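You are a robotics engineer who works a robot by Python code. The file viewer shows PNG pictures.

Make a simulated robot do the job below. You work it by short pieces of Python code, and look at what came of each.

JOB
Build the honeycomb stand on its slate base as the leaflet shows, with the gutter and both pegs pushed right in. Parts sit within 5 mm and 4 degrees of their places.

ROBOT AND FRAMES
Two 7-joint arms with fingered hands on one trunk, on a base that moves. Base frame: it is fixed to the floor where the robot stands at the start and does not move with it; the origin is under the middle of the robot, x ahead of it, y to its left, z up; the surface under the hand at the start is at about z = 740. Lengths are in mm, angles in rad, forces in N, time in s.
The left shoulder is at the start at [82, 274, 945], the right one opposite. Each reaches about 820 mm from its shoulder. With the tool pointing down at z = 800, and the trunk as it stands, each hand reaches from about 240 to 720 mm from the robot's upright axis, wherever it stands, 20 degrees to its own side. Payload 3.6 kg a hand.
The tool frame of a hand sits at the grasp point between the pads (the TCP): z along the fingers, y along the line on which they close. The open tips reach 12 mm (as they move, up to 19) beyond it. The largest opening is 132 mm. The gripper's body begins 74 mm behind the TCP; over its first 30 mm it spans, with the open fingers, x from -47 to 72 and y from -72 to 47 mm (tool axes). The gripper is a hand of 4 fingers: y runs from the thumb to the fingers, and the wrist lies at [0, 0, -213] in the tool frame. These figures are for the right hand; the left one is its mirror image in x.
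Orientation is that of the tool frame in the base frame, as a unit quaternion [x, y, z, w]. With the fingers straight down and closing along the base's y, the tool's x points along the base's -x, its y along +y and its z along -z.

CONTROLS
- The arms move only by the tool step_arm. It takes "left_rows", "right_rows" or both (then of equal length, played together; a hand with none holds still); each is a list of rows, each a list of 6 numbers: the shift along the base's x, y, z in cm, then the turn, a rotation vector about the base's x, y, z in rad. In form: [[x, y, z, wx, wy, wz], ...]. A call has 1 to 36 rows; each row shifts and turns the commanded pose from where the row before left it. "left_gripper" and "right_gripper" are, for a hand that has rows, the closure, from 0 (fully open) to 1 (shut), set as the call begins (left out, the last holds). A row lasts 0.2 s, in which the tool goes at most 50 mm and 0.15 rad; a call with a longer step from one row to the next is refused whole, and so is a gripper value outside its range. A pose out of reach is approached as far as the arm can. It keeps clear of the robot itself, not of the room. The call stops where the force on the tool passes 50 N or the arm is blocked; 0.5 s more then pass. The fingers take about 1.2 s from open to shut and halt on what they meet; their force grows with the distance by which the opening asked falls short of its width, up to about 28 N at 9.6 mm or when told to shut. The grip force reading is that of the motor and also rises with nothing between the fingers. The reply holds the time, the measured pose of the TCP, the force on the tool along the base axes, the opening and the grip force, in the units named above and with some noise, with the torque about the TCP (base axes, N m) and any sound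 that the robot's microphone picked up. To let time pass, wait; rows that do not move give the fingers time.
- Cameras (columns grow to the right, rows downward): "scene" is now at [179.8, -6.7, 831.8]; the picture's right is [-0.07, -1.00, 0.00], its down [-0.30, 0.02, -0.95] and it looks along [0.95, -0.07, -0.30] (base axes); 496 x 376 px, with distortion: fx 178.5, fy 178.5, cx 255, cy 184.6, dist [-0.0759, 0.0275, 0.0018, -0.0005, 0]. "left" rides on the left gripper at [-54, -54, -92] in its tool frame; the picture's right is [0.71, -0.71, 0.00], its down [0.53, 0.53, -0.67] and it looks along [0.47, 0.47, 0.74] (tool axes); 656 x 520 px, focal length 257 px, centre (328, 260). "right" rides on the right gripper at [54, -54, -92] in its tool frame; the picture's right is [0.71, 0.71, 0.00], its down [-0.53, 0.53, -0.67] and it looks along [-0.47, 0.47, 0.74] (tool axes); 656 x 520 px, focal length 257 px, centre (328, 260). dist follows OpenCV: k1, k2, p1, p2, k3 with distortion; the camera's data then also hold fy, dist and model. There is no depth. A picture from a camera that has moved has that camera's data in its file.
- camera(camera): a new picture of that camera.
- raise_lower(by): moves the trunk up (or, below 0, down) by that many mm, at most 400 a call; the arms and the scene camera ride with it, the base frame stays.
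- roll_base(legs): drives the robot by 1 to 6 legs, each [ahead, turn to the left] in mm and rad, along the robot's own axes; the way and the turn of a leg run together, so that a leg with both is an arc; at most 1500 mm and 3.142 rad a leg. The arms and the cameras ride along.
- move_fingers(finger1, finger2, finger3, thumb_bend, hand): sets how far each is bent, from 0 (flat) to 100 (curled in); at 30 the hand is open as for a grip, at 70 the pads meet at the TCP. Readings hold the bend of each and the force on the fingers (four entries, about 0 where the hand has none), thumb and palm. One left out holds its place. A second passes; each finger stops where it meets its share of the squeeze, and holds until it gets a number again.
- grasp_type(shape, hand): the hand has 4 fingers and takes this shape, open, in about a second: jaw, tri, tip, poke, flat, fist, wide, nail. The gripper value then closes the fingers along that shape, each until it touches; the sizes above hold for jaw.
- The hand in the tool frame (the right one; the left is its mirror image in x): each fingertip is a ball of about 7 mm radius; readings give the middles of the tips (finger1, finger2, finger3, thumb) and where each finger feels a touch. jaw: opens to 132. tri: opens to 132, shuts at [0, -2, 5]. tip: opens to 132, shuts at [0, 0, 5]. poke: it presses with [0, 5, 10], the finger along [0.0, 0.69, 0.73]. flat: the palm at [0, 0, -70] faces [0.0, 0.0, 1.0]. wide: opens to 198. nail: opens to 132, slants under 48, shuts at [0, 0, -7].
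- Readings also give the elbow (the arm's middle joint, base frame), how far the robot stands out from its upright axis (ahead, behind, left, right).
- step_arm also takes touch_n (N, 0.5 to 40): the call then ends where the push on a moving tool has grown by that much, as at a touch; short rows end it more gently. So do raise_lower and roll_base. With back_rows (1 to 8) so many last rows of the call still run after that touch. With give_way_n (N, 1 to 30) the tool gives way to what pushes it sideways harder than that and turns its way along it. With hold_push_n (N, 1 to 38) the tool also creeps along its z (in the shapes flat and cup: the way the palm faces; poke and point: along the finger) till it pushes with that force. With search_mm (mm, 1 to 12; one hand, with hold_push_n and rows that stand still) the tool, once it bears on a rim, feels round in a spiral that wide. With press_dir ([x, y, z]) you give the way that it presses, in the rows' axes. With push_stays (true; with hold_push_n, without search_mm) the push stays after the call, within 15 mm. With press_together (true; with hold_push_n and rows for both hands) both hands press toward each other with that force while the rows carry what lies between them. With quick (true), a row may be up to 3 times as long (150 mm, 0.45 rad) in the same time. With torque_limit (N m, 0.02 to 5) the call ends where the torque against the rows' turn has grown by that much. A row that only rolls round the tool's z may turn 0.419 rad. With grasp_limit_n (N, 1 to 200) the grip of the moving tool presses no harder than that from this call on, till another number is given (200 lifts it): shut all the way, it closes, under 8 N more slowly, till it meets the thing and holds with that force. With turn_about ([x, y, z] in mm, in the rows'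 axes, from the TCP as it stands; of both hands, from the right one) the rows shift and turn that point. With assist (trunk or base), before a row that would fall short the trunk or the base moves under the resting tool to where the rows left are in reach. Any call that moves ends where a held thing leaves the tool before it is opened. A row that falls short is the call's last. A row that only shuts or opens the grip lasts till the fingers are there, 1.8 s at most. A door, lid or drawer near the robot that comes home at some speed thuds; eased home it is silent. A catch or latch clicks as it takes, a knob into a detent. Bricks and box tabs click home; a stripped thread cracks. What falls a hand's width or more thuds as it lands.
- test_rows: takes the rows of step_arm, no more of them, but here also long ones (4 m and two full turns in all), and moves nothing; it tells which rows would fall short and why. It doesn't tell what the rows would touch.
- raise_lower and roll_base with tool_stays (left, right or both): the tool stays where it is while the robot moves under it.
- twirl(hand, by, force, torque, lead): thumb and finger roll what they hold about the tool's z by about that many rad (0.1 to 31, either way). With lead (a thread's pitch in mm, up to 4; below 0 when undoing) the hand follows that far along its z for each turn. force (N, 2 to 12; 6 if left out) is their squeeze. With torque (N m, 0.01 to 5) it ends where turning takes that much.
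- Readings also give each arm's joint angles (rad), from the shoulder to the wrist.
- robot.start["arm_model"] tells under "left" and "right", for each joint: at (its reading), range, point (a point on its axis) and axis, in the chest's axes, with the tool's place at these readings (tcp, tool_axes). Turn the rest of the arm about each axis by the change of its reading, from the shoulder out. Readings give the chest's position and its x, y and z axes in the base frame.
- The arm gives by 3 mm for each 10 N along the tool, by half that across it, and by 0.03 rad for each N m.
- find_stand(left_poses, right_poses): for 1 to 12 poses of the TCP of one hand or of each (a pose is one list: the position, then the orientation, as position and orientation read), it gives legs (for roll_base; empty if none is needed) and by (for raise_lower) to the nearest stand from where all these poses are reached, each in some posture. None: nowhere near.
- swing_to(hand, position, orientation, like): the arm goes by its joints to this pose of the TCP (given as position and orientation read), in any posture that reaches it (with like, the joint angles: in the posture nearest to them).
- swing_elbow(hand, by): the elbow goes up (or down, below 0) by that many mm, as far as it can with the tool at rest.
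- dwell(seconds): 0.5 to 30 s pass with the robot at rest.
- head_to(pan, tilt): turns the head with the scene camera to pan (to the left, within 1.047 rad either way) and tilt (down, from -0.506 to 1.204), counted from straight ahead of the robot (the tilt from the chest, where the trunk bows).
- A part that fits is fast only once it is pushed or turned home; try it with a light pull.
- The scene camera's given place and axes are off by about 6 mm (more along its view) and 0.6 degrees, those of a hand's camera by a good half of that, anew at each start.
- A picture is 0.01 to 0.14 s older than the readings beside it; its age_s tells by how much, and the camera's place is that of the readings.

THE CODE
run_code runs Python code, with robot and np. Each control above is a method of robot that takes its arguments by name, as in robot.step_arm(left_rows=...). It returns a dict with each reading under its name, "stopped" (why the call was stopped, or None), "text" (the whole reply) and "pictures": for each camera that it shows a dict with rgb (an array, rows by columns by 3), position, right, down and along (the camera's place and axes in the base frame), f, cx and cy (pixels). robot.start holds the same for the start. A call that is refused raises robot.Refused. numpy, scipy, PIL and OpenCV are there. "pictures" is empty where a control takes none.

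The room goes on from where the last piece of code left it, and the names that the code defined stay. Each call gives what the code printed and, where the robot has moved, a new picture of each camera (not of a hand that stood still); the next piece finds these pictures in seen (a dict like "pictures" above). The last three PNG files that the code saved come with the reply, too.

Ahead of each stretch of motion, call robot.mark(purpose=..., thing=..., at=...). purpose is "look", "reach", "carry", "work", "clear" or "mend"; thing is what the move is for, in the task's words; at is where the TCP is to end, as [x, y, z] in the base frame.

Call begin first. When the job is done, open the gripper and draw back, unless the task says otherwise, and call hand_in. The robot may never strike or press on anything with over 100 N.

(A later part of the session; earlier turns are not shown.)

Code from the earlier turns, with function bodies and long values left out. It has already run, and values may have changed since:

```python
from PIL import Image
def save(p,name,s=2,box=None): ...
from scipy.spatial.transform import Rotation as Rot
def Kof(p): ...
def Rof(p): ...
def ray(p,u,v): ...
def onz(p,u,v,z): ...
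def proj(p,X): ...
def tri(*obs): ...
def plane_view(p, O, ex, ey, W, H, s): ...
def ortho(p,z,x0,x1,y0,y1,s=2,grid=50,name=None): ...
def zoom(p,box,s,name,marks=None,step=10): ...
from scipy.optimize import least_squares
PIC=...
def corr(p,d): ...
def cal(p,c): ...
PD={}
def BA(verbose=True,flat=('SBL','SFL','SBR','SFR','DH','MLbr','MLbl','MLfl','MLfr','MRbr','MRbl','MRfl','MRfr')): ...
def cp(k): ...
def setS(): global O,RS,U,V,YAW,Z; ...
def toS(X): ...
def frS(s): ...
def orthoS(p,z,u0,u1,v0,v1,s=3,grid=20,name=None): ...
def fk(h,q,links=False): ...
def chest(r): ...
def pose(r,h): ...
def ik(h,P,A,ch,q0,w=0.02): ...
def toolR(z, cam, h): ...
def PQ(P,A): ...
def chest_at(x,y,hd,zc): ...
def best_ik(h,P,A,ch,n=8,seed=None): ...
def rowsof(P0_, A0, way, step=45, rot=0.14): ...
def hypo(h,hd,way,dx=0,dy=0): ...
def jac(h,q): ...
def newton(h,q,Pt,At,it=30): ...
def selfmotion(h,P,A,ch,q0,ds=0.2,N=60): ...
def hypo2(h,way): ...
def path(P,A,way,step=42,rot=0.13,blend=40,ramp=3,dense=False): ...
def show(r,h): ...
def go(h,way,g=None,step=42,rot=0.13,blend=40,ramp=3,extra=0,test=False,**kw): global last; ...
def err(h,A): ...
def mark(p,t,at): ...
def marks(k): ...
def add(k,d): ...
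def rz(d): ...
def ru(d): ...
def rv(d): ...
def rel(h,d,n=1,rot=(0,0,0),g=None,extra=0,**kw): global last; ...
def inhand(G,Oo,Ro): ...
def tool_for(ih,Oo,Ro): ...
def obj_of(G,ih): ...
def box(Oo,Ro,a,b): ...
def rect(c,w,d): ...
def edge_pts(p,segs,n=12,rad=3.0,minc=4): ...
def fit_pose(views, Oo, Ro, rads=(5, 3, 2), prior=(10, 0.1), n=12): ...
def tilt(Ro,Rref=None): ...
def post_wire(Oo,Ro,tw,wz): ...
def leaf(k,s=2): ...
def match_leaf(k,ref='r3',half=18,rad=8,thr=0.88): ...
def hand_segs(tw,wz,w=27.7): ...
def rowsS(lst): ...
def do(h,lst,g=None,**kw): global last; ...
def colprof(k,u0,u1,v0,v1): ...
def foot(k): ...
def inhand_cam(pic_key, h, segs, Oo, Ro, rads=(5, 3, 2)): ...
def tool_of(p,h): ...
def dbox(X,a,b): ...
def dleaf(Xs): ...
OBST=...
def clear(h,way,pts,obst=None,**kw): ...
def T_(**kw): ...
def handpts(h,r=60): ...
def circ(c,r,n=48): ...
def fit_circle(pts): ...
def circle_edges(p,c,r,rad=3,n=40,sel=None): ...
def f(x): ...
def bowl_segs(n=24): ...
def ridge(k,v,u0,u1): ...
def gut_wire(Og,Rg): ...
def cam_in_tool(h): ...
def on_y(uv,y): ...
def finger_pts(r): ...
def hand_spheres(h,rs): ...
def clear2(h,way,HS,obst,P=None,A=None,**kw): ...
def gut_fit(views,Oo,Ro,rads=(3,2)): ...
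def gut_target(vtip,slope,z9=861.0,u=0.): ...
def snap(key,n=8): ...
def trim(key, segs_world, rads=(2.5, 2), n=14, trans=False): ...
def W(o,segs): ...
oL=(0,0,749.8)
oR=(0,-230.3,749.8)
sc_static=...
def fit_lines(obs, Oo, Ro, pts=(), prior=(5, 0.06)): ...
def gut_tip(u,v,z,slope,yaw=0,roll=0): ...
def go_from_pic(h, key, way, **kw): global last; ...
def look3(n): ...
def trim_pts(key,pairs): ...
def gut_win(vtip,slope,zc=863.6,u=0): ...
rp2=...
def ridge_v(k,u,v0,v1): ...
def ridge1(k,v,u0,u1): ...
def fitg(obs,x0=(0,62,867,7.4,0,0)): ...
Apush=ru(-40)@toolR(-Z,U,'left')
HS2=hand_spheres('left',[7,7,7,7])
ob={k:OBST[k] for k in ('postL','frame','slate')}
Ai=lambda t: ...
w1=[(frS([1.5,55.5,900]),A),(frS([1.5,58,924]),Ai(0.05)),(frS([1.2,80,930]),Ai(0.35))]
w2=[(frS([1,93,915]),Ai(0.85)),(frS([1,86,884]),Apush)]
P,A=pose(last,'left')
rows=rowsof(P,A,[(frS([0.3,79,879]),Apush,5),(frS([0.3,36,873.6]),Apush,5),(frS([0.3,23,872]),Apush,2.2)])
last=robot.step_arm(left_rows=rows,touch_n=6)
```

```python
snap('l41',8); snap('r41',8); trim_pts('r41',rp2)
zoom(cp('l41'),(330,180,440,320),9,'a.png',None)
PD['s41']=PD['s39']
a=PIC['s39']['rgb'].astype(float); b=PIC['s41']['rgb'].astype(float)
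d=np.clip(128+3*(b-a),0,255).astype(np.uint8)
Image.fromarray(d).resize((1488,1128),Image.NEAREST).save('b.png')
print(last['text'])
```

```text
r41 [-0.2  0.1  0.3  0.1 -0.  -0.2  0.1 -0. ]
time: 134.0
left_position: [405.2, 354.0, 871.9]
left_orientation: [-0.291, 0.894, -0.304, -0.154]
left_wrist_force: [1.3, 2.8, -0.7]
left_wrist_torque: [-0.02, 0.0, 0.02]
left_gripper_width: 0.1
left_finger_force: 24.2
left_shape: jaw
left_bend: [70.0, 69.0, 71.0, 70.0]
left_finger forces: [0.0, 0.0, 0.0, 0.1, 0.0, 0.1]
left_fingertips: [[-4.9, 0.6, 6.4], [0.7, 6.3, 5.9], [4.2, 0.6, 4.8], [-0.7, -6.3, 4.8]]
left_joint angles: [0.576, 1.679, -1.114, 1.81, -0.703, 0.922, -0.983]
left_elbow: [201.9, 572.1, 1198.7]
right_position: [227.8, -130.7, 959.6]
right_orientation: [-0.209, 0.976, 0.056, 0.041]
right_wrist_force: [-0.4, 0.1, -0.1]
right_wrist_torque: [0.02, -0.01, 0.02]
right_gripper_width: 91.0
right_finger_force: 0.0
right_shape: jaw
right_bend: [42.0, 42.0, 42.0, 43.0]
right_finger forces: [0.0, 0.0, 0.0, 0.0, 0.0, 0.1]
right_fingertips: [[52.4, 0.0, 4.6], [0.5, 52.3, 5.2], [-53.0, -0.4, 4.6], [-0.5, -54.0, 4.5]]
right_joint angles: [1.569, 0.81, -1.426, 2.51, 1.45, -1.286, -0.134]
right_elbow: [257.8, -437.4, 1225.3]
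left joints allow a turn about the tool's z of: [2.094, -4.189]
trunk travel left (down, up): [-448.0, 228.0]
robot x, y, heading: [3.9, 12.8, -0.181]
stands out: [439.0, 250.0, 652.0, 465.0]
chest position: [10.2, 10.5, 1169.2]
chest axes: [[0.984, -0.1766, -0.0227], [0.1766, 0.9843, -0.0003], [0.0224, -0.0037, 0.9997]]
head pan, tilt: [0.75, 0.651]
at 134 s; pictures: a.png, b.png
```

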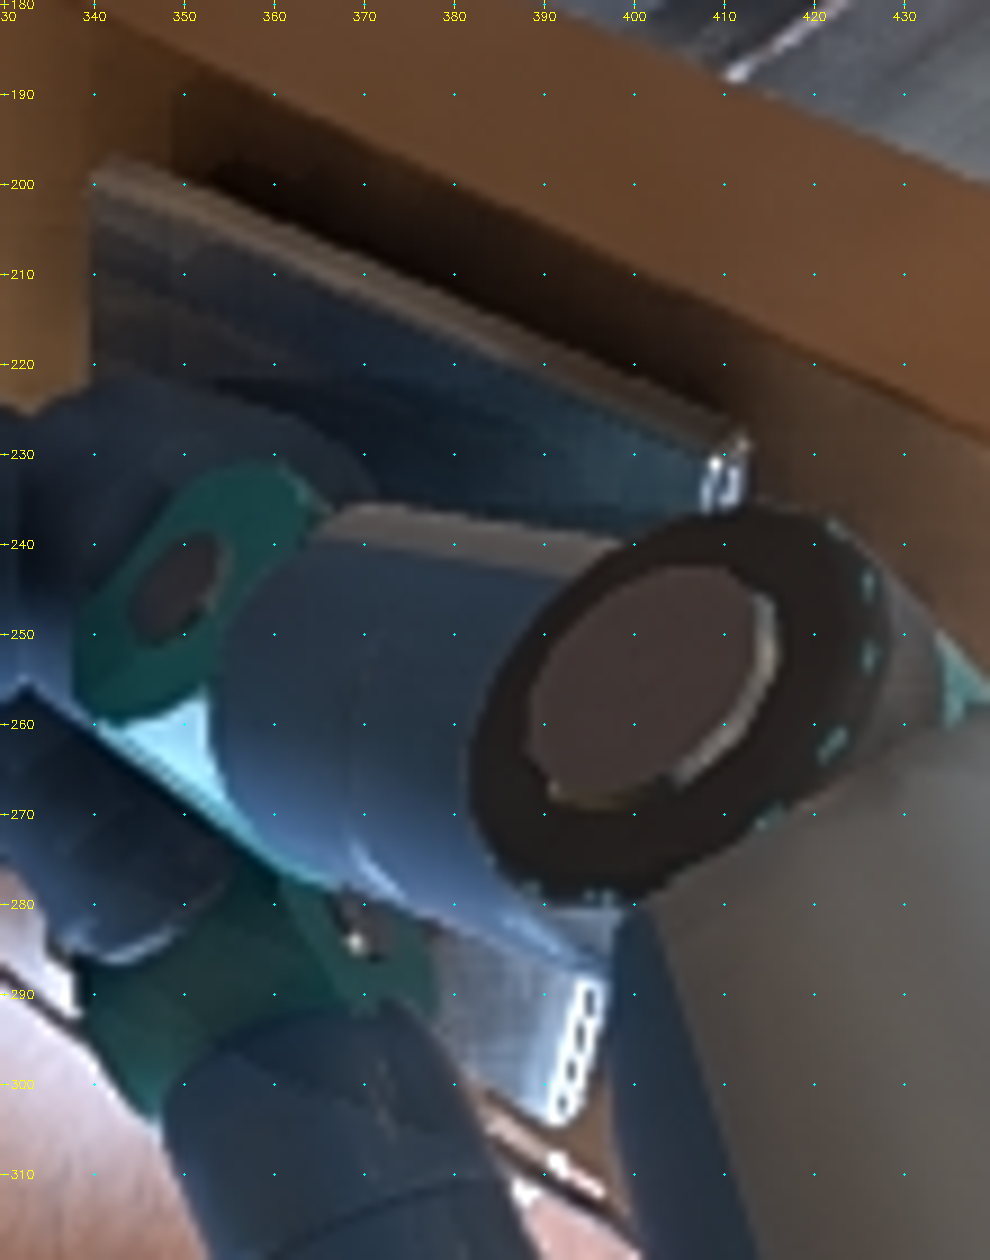

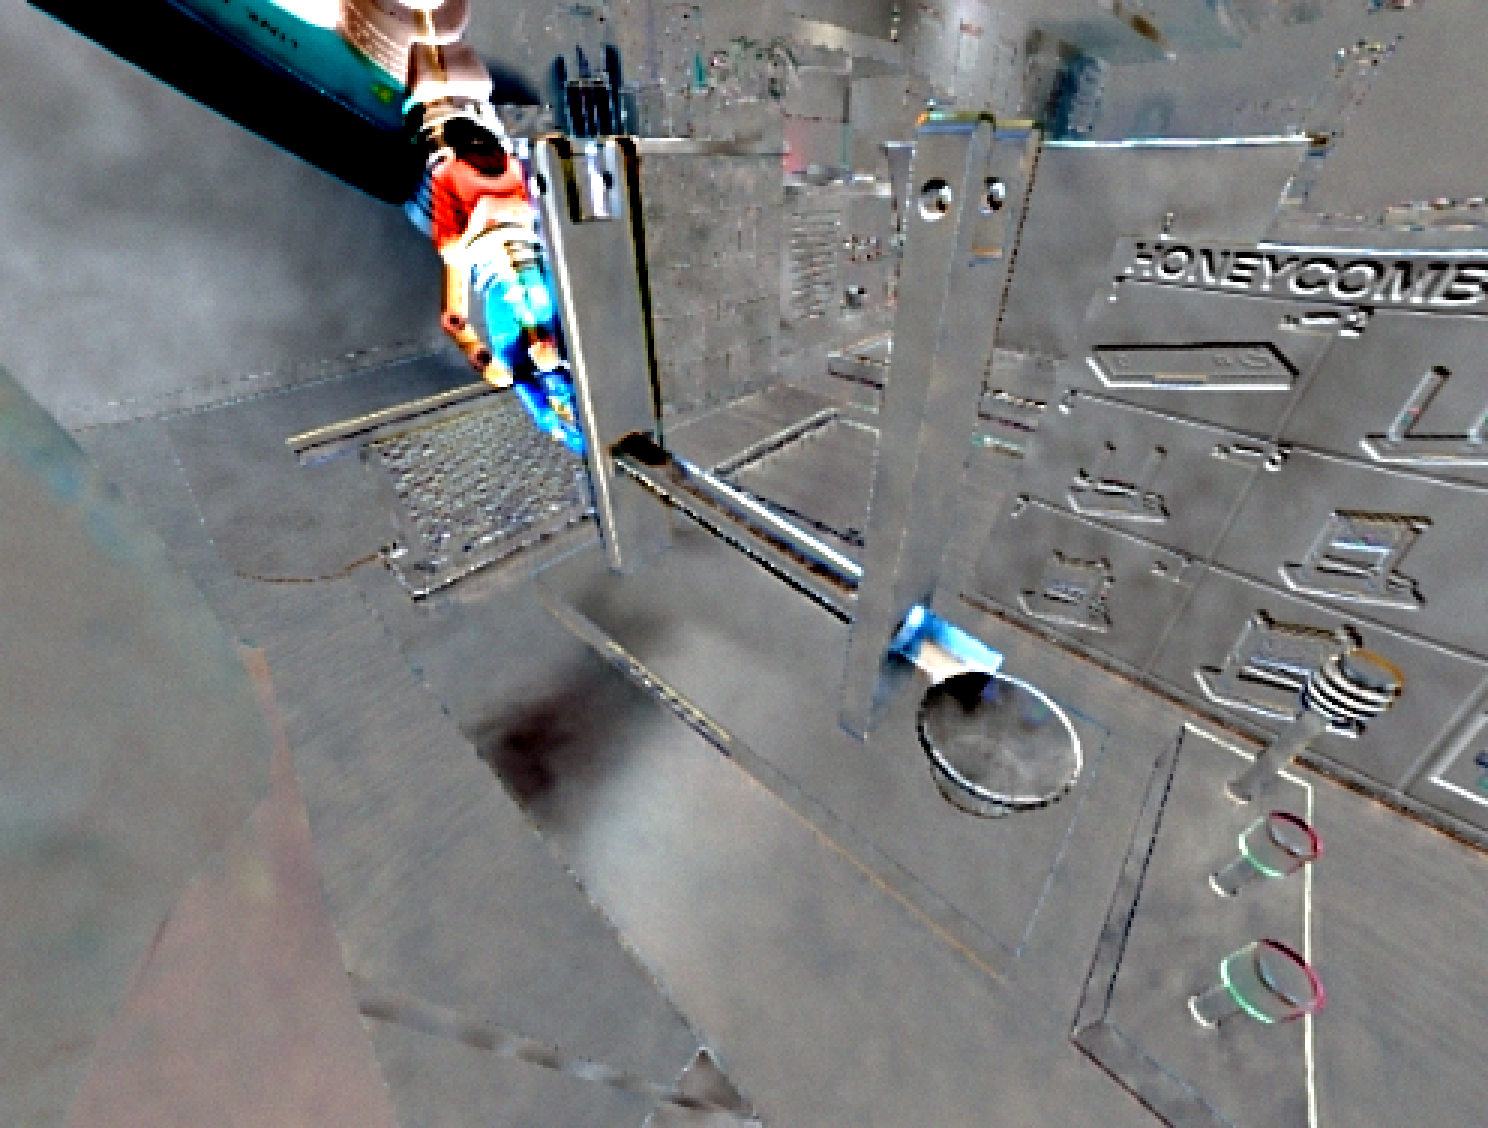

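```python
print(sc_static); print(oL,toS(oL),oR,toS(oR))
```

```text
[(array([425.2 , 315.64, 779.8 ]), array([ 425.2 ,  315.64, 1049.8 ])), (array([373.11, 341.73, 779.8 ]), array([373.11, 341.73, 869.8 ])), (array([373.11, 341.73, 949.8 ]), array([ 373.11,  341.73, 1049.8 ])), (array([370.42, 323.93, 774.8 ]), array([425.2 , 315.64, 774.8 ])), (array([338.67, 114.02, 779.8 ]), array([ 338.67,  114.02, 1049.8 ])), (array([390.75,  87.93, 859.8 ]), array([ 390.75,   87.93, 1049.8 ])), (array([338.67, 114.02, 774.8 ]), array([335.97,  96.22, 774.8 ])), (array([331.18, 379.42, 772.26]), array([274.34,   3.7 , 772.26]))]
(0, 0, 749.8) [-345.5  -384.69  749.8 ] (0, -230.3, 749.8) [-311.05 -612.4   749.8 ]
at 134 s; pictures: none, as the robot has not moved
```

```python
S_=lambda a,b:(frS(a),frS(b))
st2=[S_((-27.7,-221.3,780),(-27.7,-221.3,1050)),S_((27.7,-239.3,860),(27.7,-239.3,1050)),S_((-27.7,-221.3,774.8),(-27.7,-239.3,774.8)),S_((-75,40,772.25),(-75,-340,772.25)),S_((-75,40,741),(-75,-340,741))][:4]
for k in ('s39','s41'):
    trim(k,st2)
    p=cp(k)
    for nm,(u_,v_),zr in (('back edge',(27.7,-9),(900,1050)),('front edge',(-27.7,9),(780,840))):
        segs=[S_((u_,v_,zr[0]),(u_,v_,zr[1]))]
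        e=edge_pts(p,segs,6,4)
        out=[]
        for si,t,q,nn in e:
            d=ray(p,*q); o=p['position']
            d=np.array(d); o=np.array(o)
            if d.ndim>1: d=d[-1]
            os_=toS(o); ds=d@RS; X=os_+ds*(u_-os_[0])/ds[0]; out.append((round(X[2]),round(X[1]-v_,1)))
        print(k,nm,out)
```

```text
s39 trim [-0.85 -0.23 -0.09] [ 0.17  0.02 -0.04] {0: -0.04, 1: 0.07, 2: -0.11, 3: 0.23}
s39 back edge [(912, np.float64(0.7)), (937, np.float64(1.0)), (962, np.float64(0.5)), (987, np.float64(0.8)), (1013, np.float64(1.4)), (1038, np.float64(0.1))]
s39 front edge [(796, np.float64(-17.6)), (806, np.float64(-17.4)), (815, np.float64(-17.0)), (814, np.float64(1.5)), (835, np.float64(-17.3)), (844, np.float64(-17.4))]
s41 trim [-2.87 -0.11 -0.07] [0.21 0.46 0.04] {0: -0.04, 1: 0.05, 2: -0.08, 3: 0.16}
s41 back edge [(914, np.float64(-6.3)), (939, np.float64(-6.3)), (964, np.float64(-7.4)), (989, np.float64(-8.4)), (1014, np.float64(-8.8)), (1039, np.float64(-9.2))]
s41 front edge [(807, np.float64(-3.5)), (817, np.float64(-3.6)), (837, np.float64(-3.8))]
at 134 s; pictures: none, as the robot has not moved
```

```python
Adn=toolR(-Z,U,'left')
w=[(frS([1.5,40,876]),Apush),(frS([-2,58,900]),ru(-35)@Adn),(frS([-10,90,935]),ru(-20)@Adn)]
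ob={k:OBST[k] for k in ('postL','frame')}
print(clear2('left',w,HS2,ob,step=20,blend=14))
mark('clear','gutter',w[-1][0])
go('left',w,step=20,blend=14)
for c_ in 'lsr': snap(c_+'42',4)
def lean(k,nm=(('L back',(27.7,-9),(900,1050)),('L front',(-27.7,9),(900,1050)))):
    p=cp(k)
    for n_,(u_,v_),zr in nm:
        e=edge_pts(p,[S_((u_,v_,zr[0]),(u_,v_,zr[1]))],6,4); out=[]
        for si,t,q,nn in e:
            os_=toS(p['position']); ds=ray(p,*q)@RS; X=os_+ds*(u_-os_[0])/ds[0]; out.append((round(X[2]),round(float(X[1]-v_),1)))
        print(k,n_,out)
trim('s42',st2); lean('s42')
Image.fromarray(PIC['l42']['rgb']).resize((1312,1040),Image.LANCZOS).save('a.png')
```

```text
{'postL': 0.1, 'frame': 31.4}
t 135.8 stopped: None | S [ -9.79  89.05 935.4 ] F [ 0.25  0.34 -1.  ] T [-0.01 -0.02  0.01] w 0.1 gf 24.6
  q [0.668, 1.902, -1.044, 1.95, -0.99, 1.033, -0.7] elbowS [-266.  206. 1264.] ff [0.0, 0.0, 0.0, 0.1, 0.0, 0.0]
s42 trim [-0.88 -0.19 -0.07] [ 0.19  0.01 -0.04] {0: 0.04, 1: 0.04, 2: -0.1, 3: 0.18}
s42 L back [(913, -2.9), (938, -3.9), (963, -4.8), (988, -5.1), (1014, -6.4), (1038, -6.7)]
s42 L front [(938, -3.3), (962, 3.0), (987, 4.7), (1011, 11.4), (1039, -12.2)]
at 136 s; pictures: scene, left, a.png
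```

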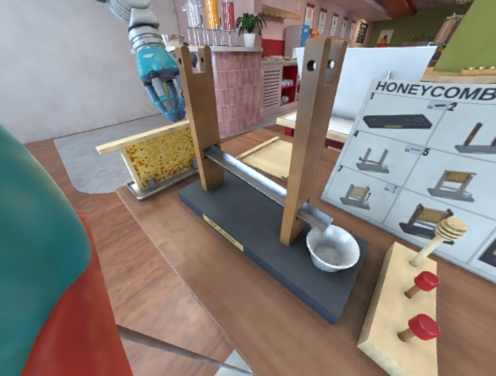

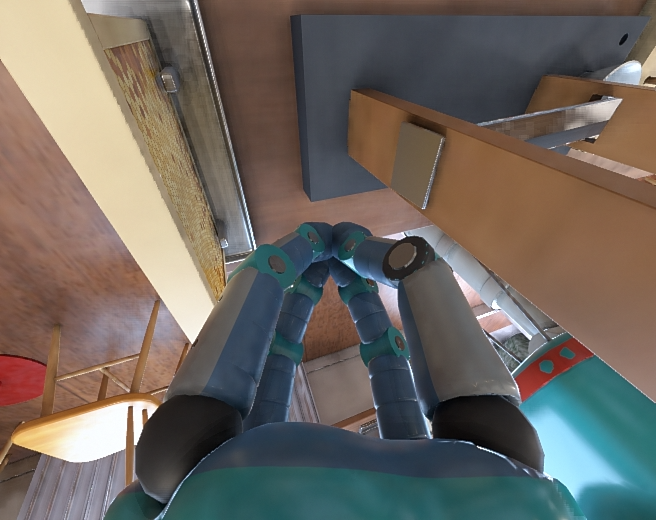

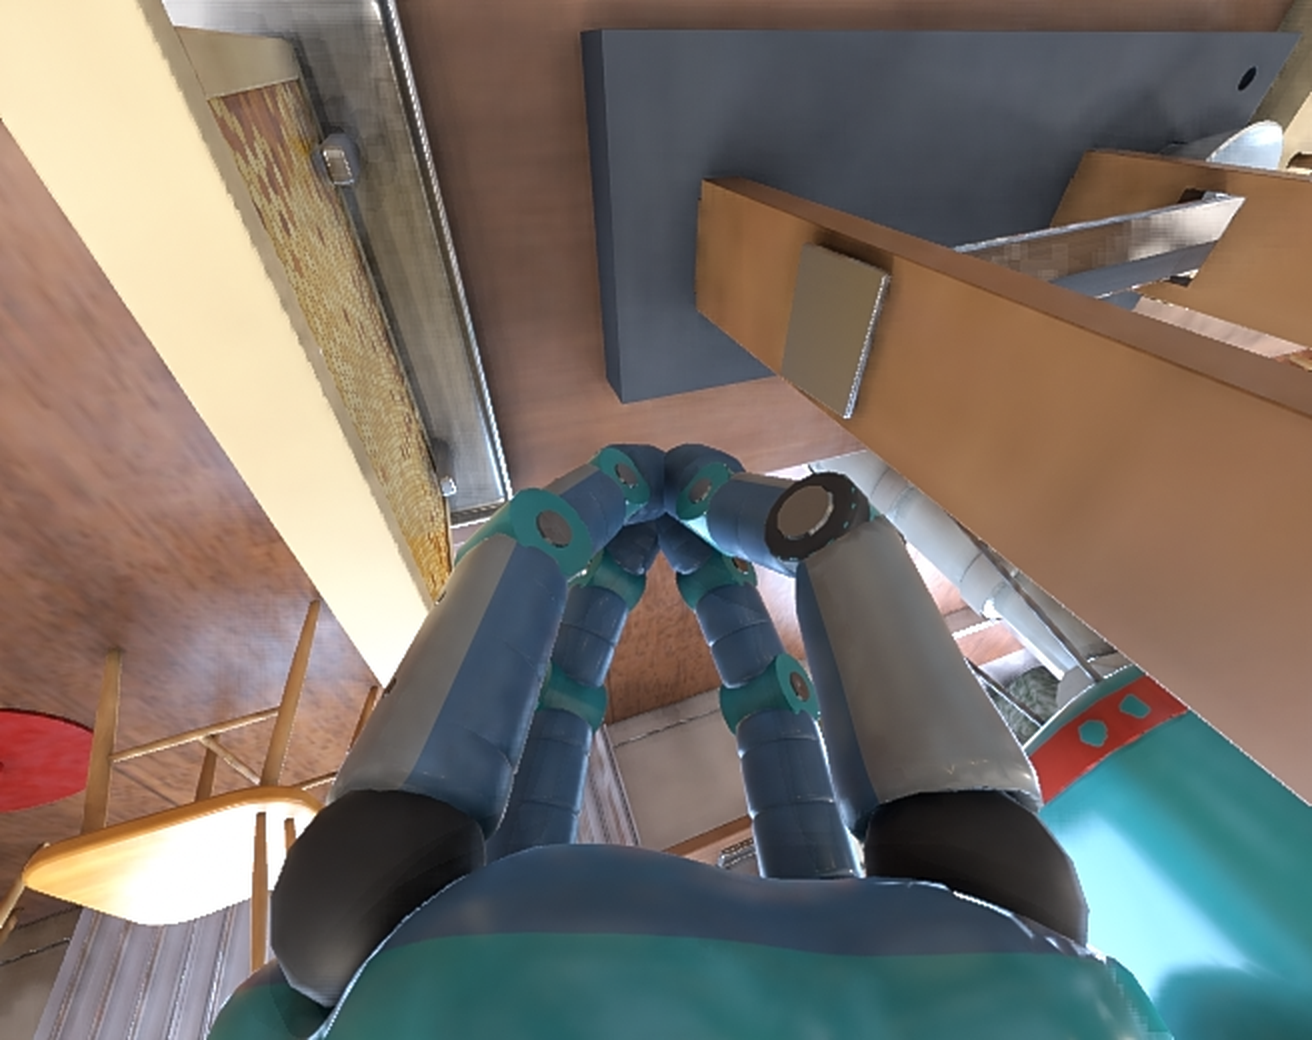

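```python
Of=frS([-30,163.5,887.5]); Rf=RS.copy()
def frame_wire(O,R_,Lb=140,Wb=12,T=12,Lh=100,Wh=12,H=145):
    return box(O,R_,(-Lb,-Wb,-T),(Lb,Wb,0))+box(O,R_,(-Lh,-Wh,-H),(Lh,Wh,-T))
zoom(cp('l42'),(0,0,300,400),3,'a.png',frame_wire(Of,Rf),step=20)
zoom(cp('l39'),(0,0,300,400),3,'b.png',frame_wire(Of,Rf),step=20)
zoom(cp('s42'),(85,105,215,215),9,'c.png',frame_wire(Of,Rf))
```

```text
at 136 s; pictures: a.png, b.png, c.png
```

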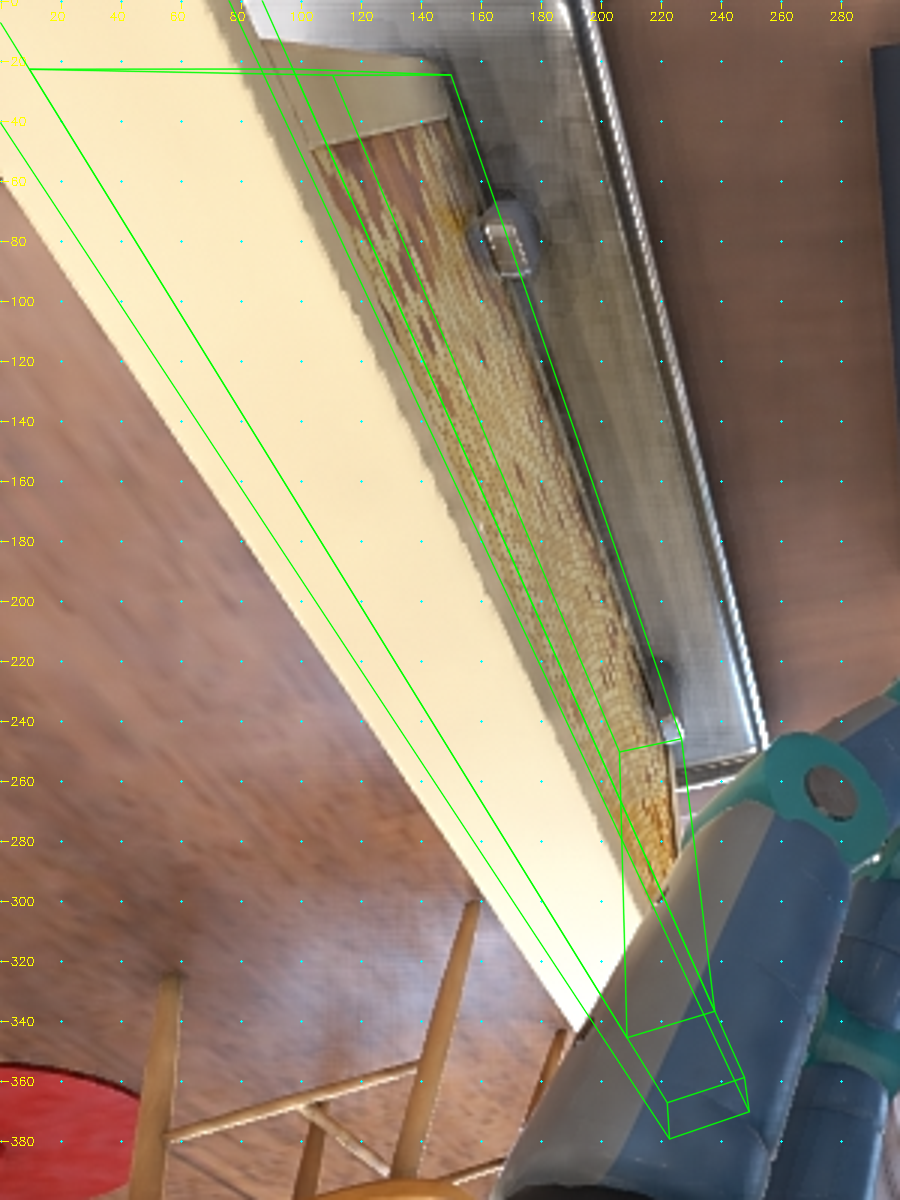

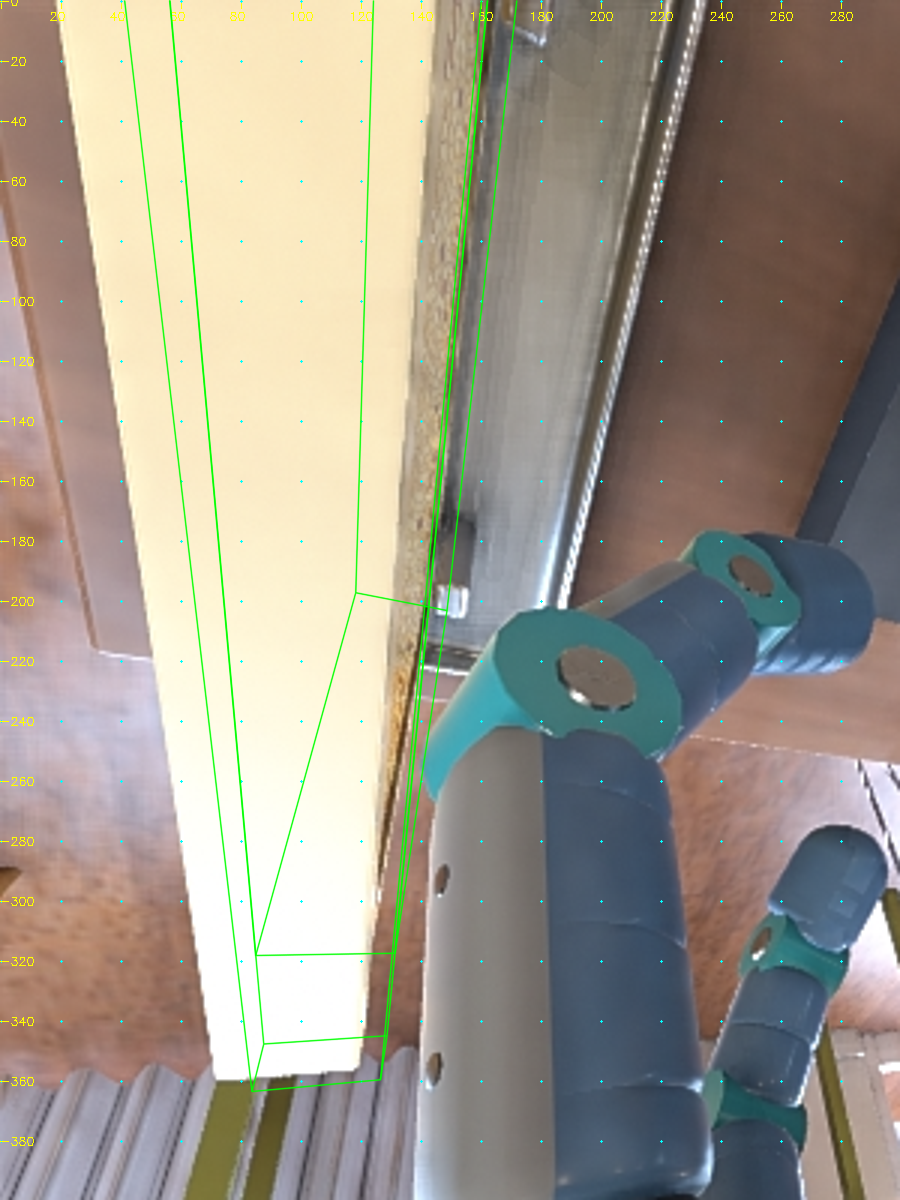

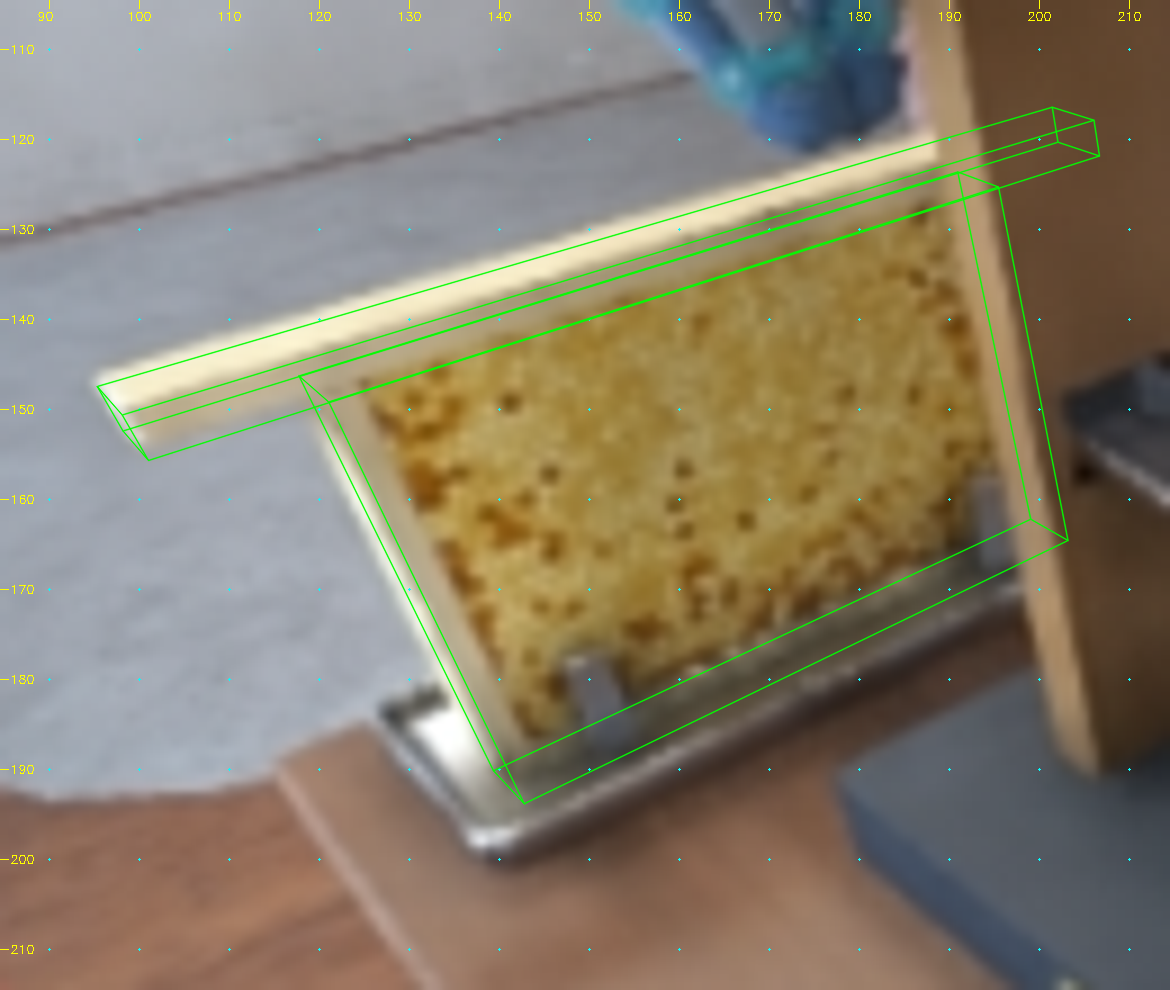

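```python
names=['u','v','z','yaw','roll','Lb','Wb','T','Lh','H']
def fpose(x): return frS(x[:3]), RS@Rot.from_euler('zx',np.radians([x[3],x[4]])).as_matrix()
def fmodel(x):
    Lb,Wb,T,Lh,H=x[5:10]
    return dict(tl=[(-Lb,Wb,0),(Lb,Wb,0)],tr=[(-Lb,-Wb,0),(Lb,-Wb,0)],br=[(-Lb,-Wb,-T),(Lb,-Wb,-T)],ne=[(-Lb,-Wb,0),(-Lb,Wb,0)],fe=[(Lb,-Wb,0),(Lb,Wb,0)],
                far=[(Lh,-Wb,-T),(Lh,-Wb,-H)],near=[(-Lh,-Wb,-T),(-Lh,-Wb,-H)],near2=[(-Lh,Wb,-T),(-Lh,Wb,-H)],bot=[(-Lh,-Wb,-H),(Lh,-Wb,-H)],nev=[(-Lb,Wb,0),(-Lb,Wb,-T)])
def lres(x,obs):
    O,R_=fpose(x); M=fmodel(x); r=[]
    for k,nm,uv in obs:
        p=cp(k); a,b=[O+R_@np.array(m,float) for m in M[nm]]
        n=np.cross(a-p['position'],b-p['position']); n/=np.linalg.norm(n); r.append(n@ray(p,*uv)*p['f'])
    return np.array(r)
obs=[('l39','tl',(19,0)),('l39','tl',(71.5,360)),('l39','tr',(143,0)),('l39','tr',(119.3,355.5)),('l39','ne',(71.5,360)),('l39','ne',(119.3,355.5)),
     ('l42','tl',(0,59)),('l42','tl',(192,343)),('l42','tr',(72,0)),('l42','tr',(218,302)),('l42','br',(86.5,12.5)),('l42','br',(103.5,50)),('l42','far',(86.5,12.5)),('l42','far',(148,19.5)),
     ('s42','tl',(94.7,146.7)),('s42','tl',(187,119.3)),('s42','br',(100.5,154.7)),('s42','br',(186,127)),('s42','nev',(94.7,146.7)),('s42','near2',(126,167.5)),('s42','near',(130,166))]
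x0=np.array([-30,167,889,0,0,140,12.5,12,100,145.]); sg=np.array([20,20,20,5,2,1,3,3,3,2.])
s=least_squares(lambda x:np.r_[lres(x,obs)/0.5,(x-x0)/sg],x0); xf=s.x; print(dict(zip(names,np.round(xf,2)))); print(np.round(s.fun[:len(obs)]*0.5,1))
Of,Rf=fpose(xf); fw=frame_wire(Of,Rf,xf[5],xf[6],xf[7],xf[8],xf[6],xf[9])
ims=[]
for k in sorted(PIC,key=lambda k:(k[0],int(''.join(c for c in k[1:] if c.isdigit())))):
    if k[0]=='s': continue
    p=cp(k); X=np.array([Of+Rf@[a,0,0] for a in (-140,0,140)]); 
    d=(X-p['position'])@np.array(p['along']); q=proj(p,X); print(k,np.round(toS(p['position'])),np.round(q[d>0]).tolist())
```

```text
{'u': np.float64(-29.12), 'v': np.float64(167.6), 'z': np.float64(883.87), 'yaw': np.float64(-0.26), 'roll': np.float64(0.25), 'Lb': np.float64(140.87), 'Wb': np.float64(13.21), 'T': np.float64(9.83), 'Lh': np.float64(101.7), 'H': np.float64(145.0)}
[ 0.  -0.8 -3.1 -1.  -0.4 -0.1  0.6  0.   0.9  3.2  0.7  0.6  0.  -0.2 -1.1 -1.5 -0.8 -1.1 -0.   0.9 -1.1]
l0 [  -7. -113. 1099.] [[235.0, 313.0], [135.0, 252.0], [-39.0, 145.0]]
l1 [  -8. -112. 1348.] [[267.0, 217.0], [212.0, 164.0], [136.0, 90.0]]
l3 [ 282. -138. 1004.] [[722.0, 388.0], [600.0, 387.0], [478.0, 387.0]]
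l4 [ 279. -127.  861.] [[951.0, 582.0], [759.0, 584.0], [565.0, 585.0]]
l5 [ 280. -128.  857.] [[958.0, 589.0], [765.0, 591.0], [568.0, 593.0]]
l6 [   1. -140. 1060.] []
l7 [   2. -137. 1027.] []
l8 [   2. -137. 1027.] []
l9 [   2. -137. 1024.] []
l10 [   2. -137. 1026.] []
l11 [ 369. -123. 1014.] [[801.0, 372.0], [678.0, 372.0], [556.0, 372.0]]
l12 [ 369. -144.  857.] [[1042.0, 594.0], [859.0, 595.0], [673.0, 595.0]]
l13 [ 369. -144.  856.] [[1044.0, 596.0], [860.0, 597.0], [674.0, 597.0]]
l14 [  -6.   91. 1095.] [[827.0, 900.0], [397.0, 890.0], [-25.0, 881.0]]
l15 [   2.   89. 1067.] [[1014.0, 1022.0], [450.0, 1008.0], [-99.0, 994.0]]
l16 [  -0.   90. 1037.] [[1302.0, 1216.0], [491.0, 1191.0], [-283.0, 1168.0]]
l17 [192. 230. 966.] [[-623.0, 175.0], [-250.0, 178.0], [118.0, 180.0]]
l23 [188. 222. 840.] [[-5876.0, 1442.0], [-3305.0, 1407.0], [-913.0, 1373.0]]
l24 [190. 224. 841.] [[-5400.0, 1334.0], [-3024.0, 1300.0], [-836.0, 1269.0]]
l25 [190. 224. 841.] [[-5261.0, 1311.0], [-2971.0, 1285.0], [-827.0, 1261.0]]
l26 [190. 223. 841.] [[-5351.0, 1314.0], [-3028.0, 1289.0], [-847.0, 1266.0]]
l27 [244. 207. 832.] [[-8.0, 609.0], [21.0, 641.0], [109.0, 738.0]]
l28 [244. 207. 831.] [[-7.0, 611.0], [23.0, 645.0], [111.0, 744.0]]
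l29 [244. 214. 892.] [[30.0, 506.0], [68.0, 489.0], [156.0, 451.0]]
l30 [  53.  383. 1034.] [[314.0, 335.0], [407.0, 282.0], [563.0, 193.0]]
l31 [  53.  383. 1034.] [[314.0, 335.0], [407.0, 282.0], [563.0, 193.0]]
l32 [  59.  358. 1026.] [[302.0, 341.0], [398.0, 288.0], [571.0, 193.0]]
l33 [  56.  292. 1012.] [[254.0, 336.0], [357.0, 269.0], [571.0, 129.0]]
l34 [ 56. 148. 955.] [[-0.0, 357.0], [38.0, 196.0], [1066.0, -4111.0]]
l35 [ 56. 140. 956.] [[-16.0, 349.0], [8.0, 177.0], [1739.0, -12185.0]]
l36 [ 56. 124. 954.] [[-66.0, 349.0], [-96.0, 144.0]]
l37 [ 58. 126. 951.] [[-65.0, 357.0], [-91.0, 162.0]]
l38 [ 58. 126. 951.] [[-66.0, 357.0], [-93.0, 162.0]]
l39 [ 65. 147. 998.] [[98.0, 357.0], [94.0, 206.0], [66.0, -714.0]]
l40 [ 78. 143. 949.] [[244.0, 475.0], [167.0, 409.0], [-4405.0, -3496.0]]
l41 [ 80.  83. 938.] [[168.0, 573.0], [-66.0, 615.0]]
l42 [  69.  119. 1015.] [[230.0, 372.0], [167.0, 262.0], [-133.0, -260.0]]
r0 [  92. -470. 1163.] [[665.0, 305.0], [570.0, 332.0], [495.0, 353.0]]
r1 [  90. -470. 1413.] [[568.0, 224.0], [506.0, 249.0], [454.0, 271.0]]
r3 [  41. -590. 1414.] [[662.0, 186.0], [590.0, 229.0], [534.0, 262.0]]
r11 [ -26. -668. 1411.] [[762.0, 133.0], [675.0, 195.0], [611.0, 241.0]]
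r14 [  73. -532. 1411.] [[617.0, 205.0], [551.0, 240.0], [496.0, 268.0]]
r18 [ -71. -879.  958.] [[358.0, 445.0], [315.0, 445.0], [273.0, 445.0]]
r19 [ -67. -863.  848.] [[362.0, 491.0], [315.0, 491.0], [268.0, 491.0]]
r20 [ -66. -865.  849.] [[362.0, 489.0], [316.0, 489.0], [269.0, 489.0]]
r21 [  -3. -384.  896.] [[429.0, 465.0], [346.0, 465.0], [263.0, 466.0]]
r22 [-121. -563. 1036.] [[411.0, 395.0], [354.0, 398.0], [302.0, 400.0]]
r30 [-121. -562. 1036.] [[410.0, 396.0], [354.0, 398.0], [302.0, 400.0]]
r31 [-121. -562. 1035.] [[408.0, 397.0], [352.0, 399.0], [300.0, 401.0]]
r32 [-121. -562. 1036.] [[410.0, 396.0], [354.0, 398.0], [302.0, 400.0]]
r33 [-122. -562. 1035.] [[410.0, 396.0], [353.0, 398.0], [301.0, 401.0]]
r34 [-122. -562. 1035.] [[409.0, 396.0], [353.0, 398.0], [301.0, 401.0]]
r35 [-122. -562. 1035.] [[409.0, 396.0], [353.0, 398.0], [301.0, 401.0]]
r36 [-122. -562. 1035.] [[409.0, 396.0], [353.0, 398.0], [301.0, 401.0]]
r37 [-122. -562. 1035.] [[409.0, 396.0], [353.0, 398.0], [301.0, 401.0]]
r38 [-122. -562. 1035.] [[409.0, 396.0], [353.0, 398.0], [301.0, 401.0]]
r39 [-122. -562. 1035.] [[409.0, 396.0], [353.0, 398.0], [301.0, 401.0]]
r41 [-122. -562. 1036.] [[409.0, 396.0], [353.0, 398.0], [301.0, 401.0]]
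r42 [-121. -562. 1036.] [[410.0, 396.0], [354.0, 398.0], [302.0, 400.0]]
at 136 s; pictures: none, as the robot has not moved
```

```python
zoom(cp('l32'),(270,140,610,400),4,'a.png',fw,step=20)
zoom(cp('l3'),(460,290,656,420),7,'b.png',fw,step=20)
zoom(cp('l1'),(110,60,310,240),6,'c.png',fw,step=20)
```

```text
at 136 s; pictures: a.png, b.png, c.png
```

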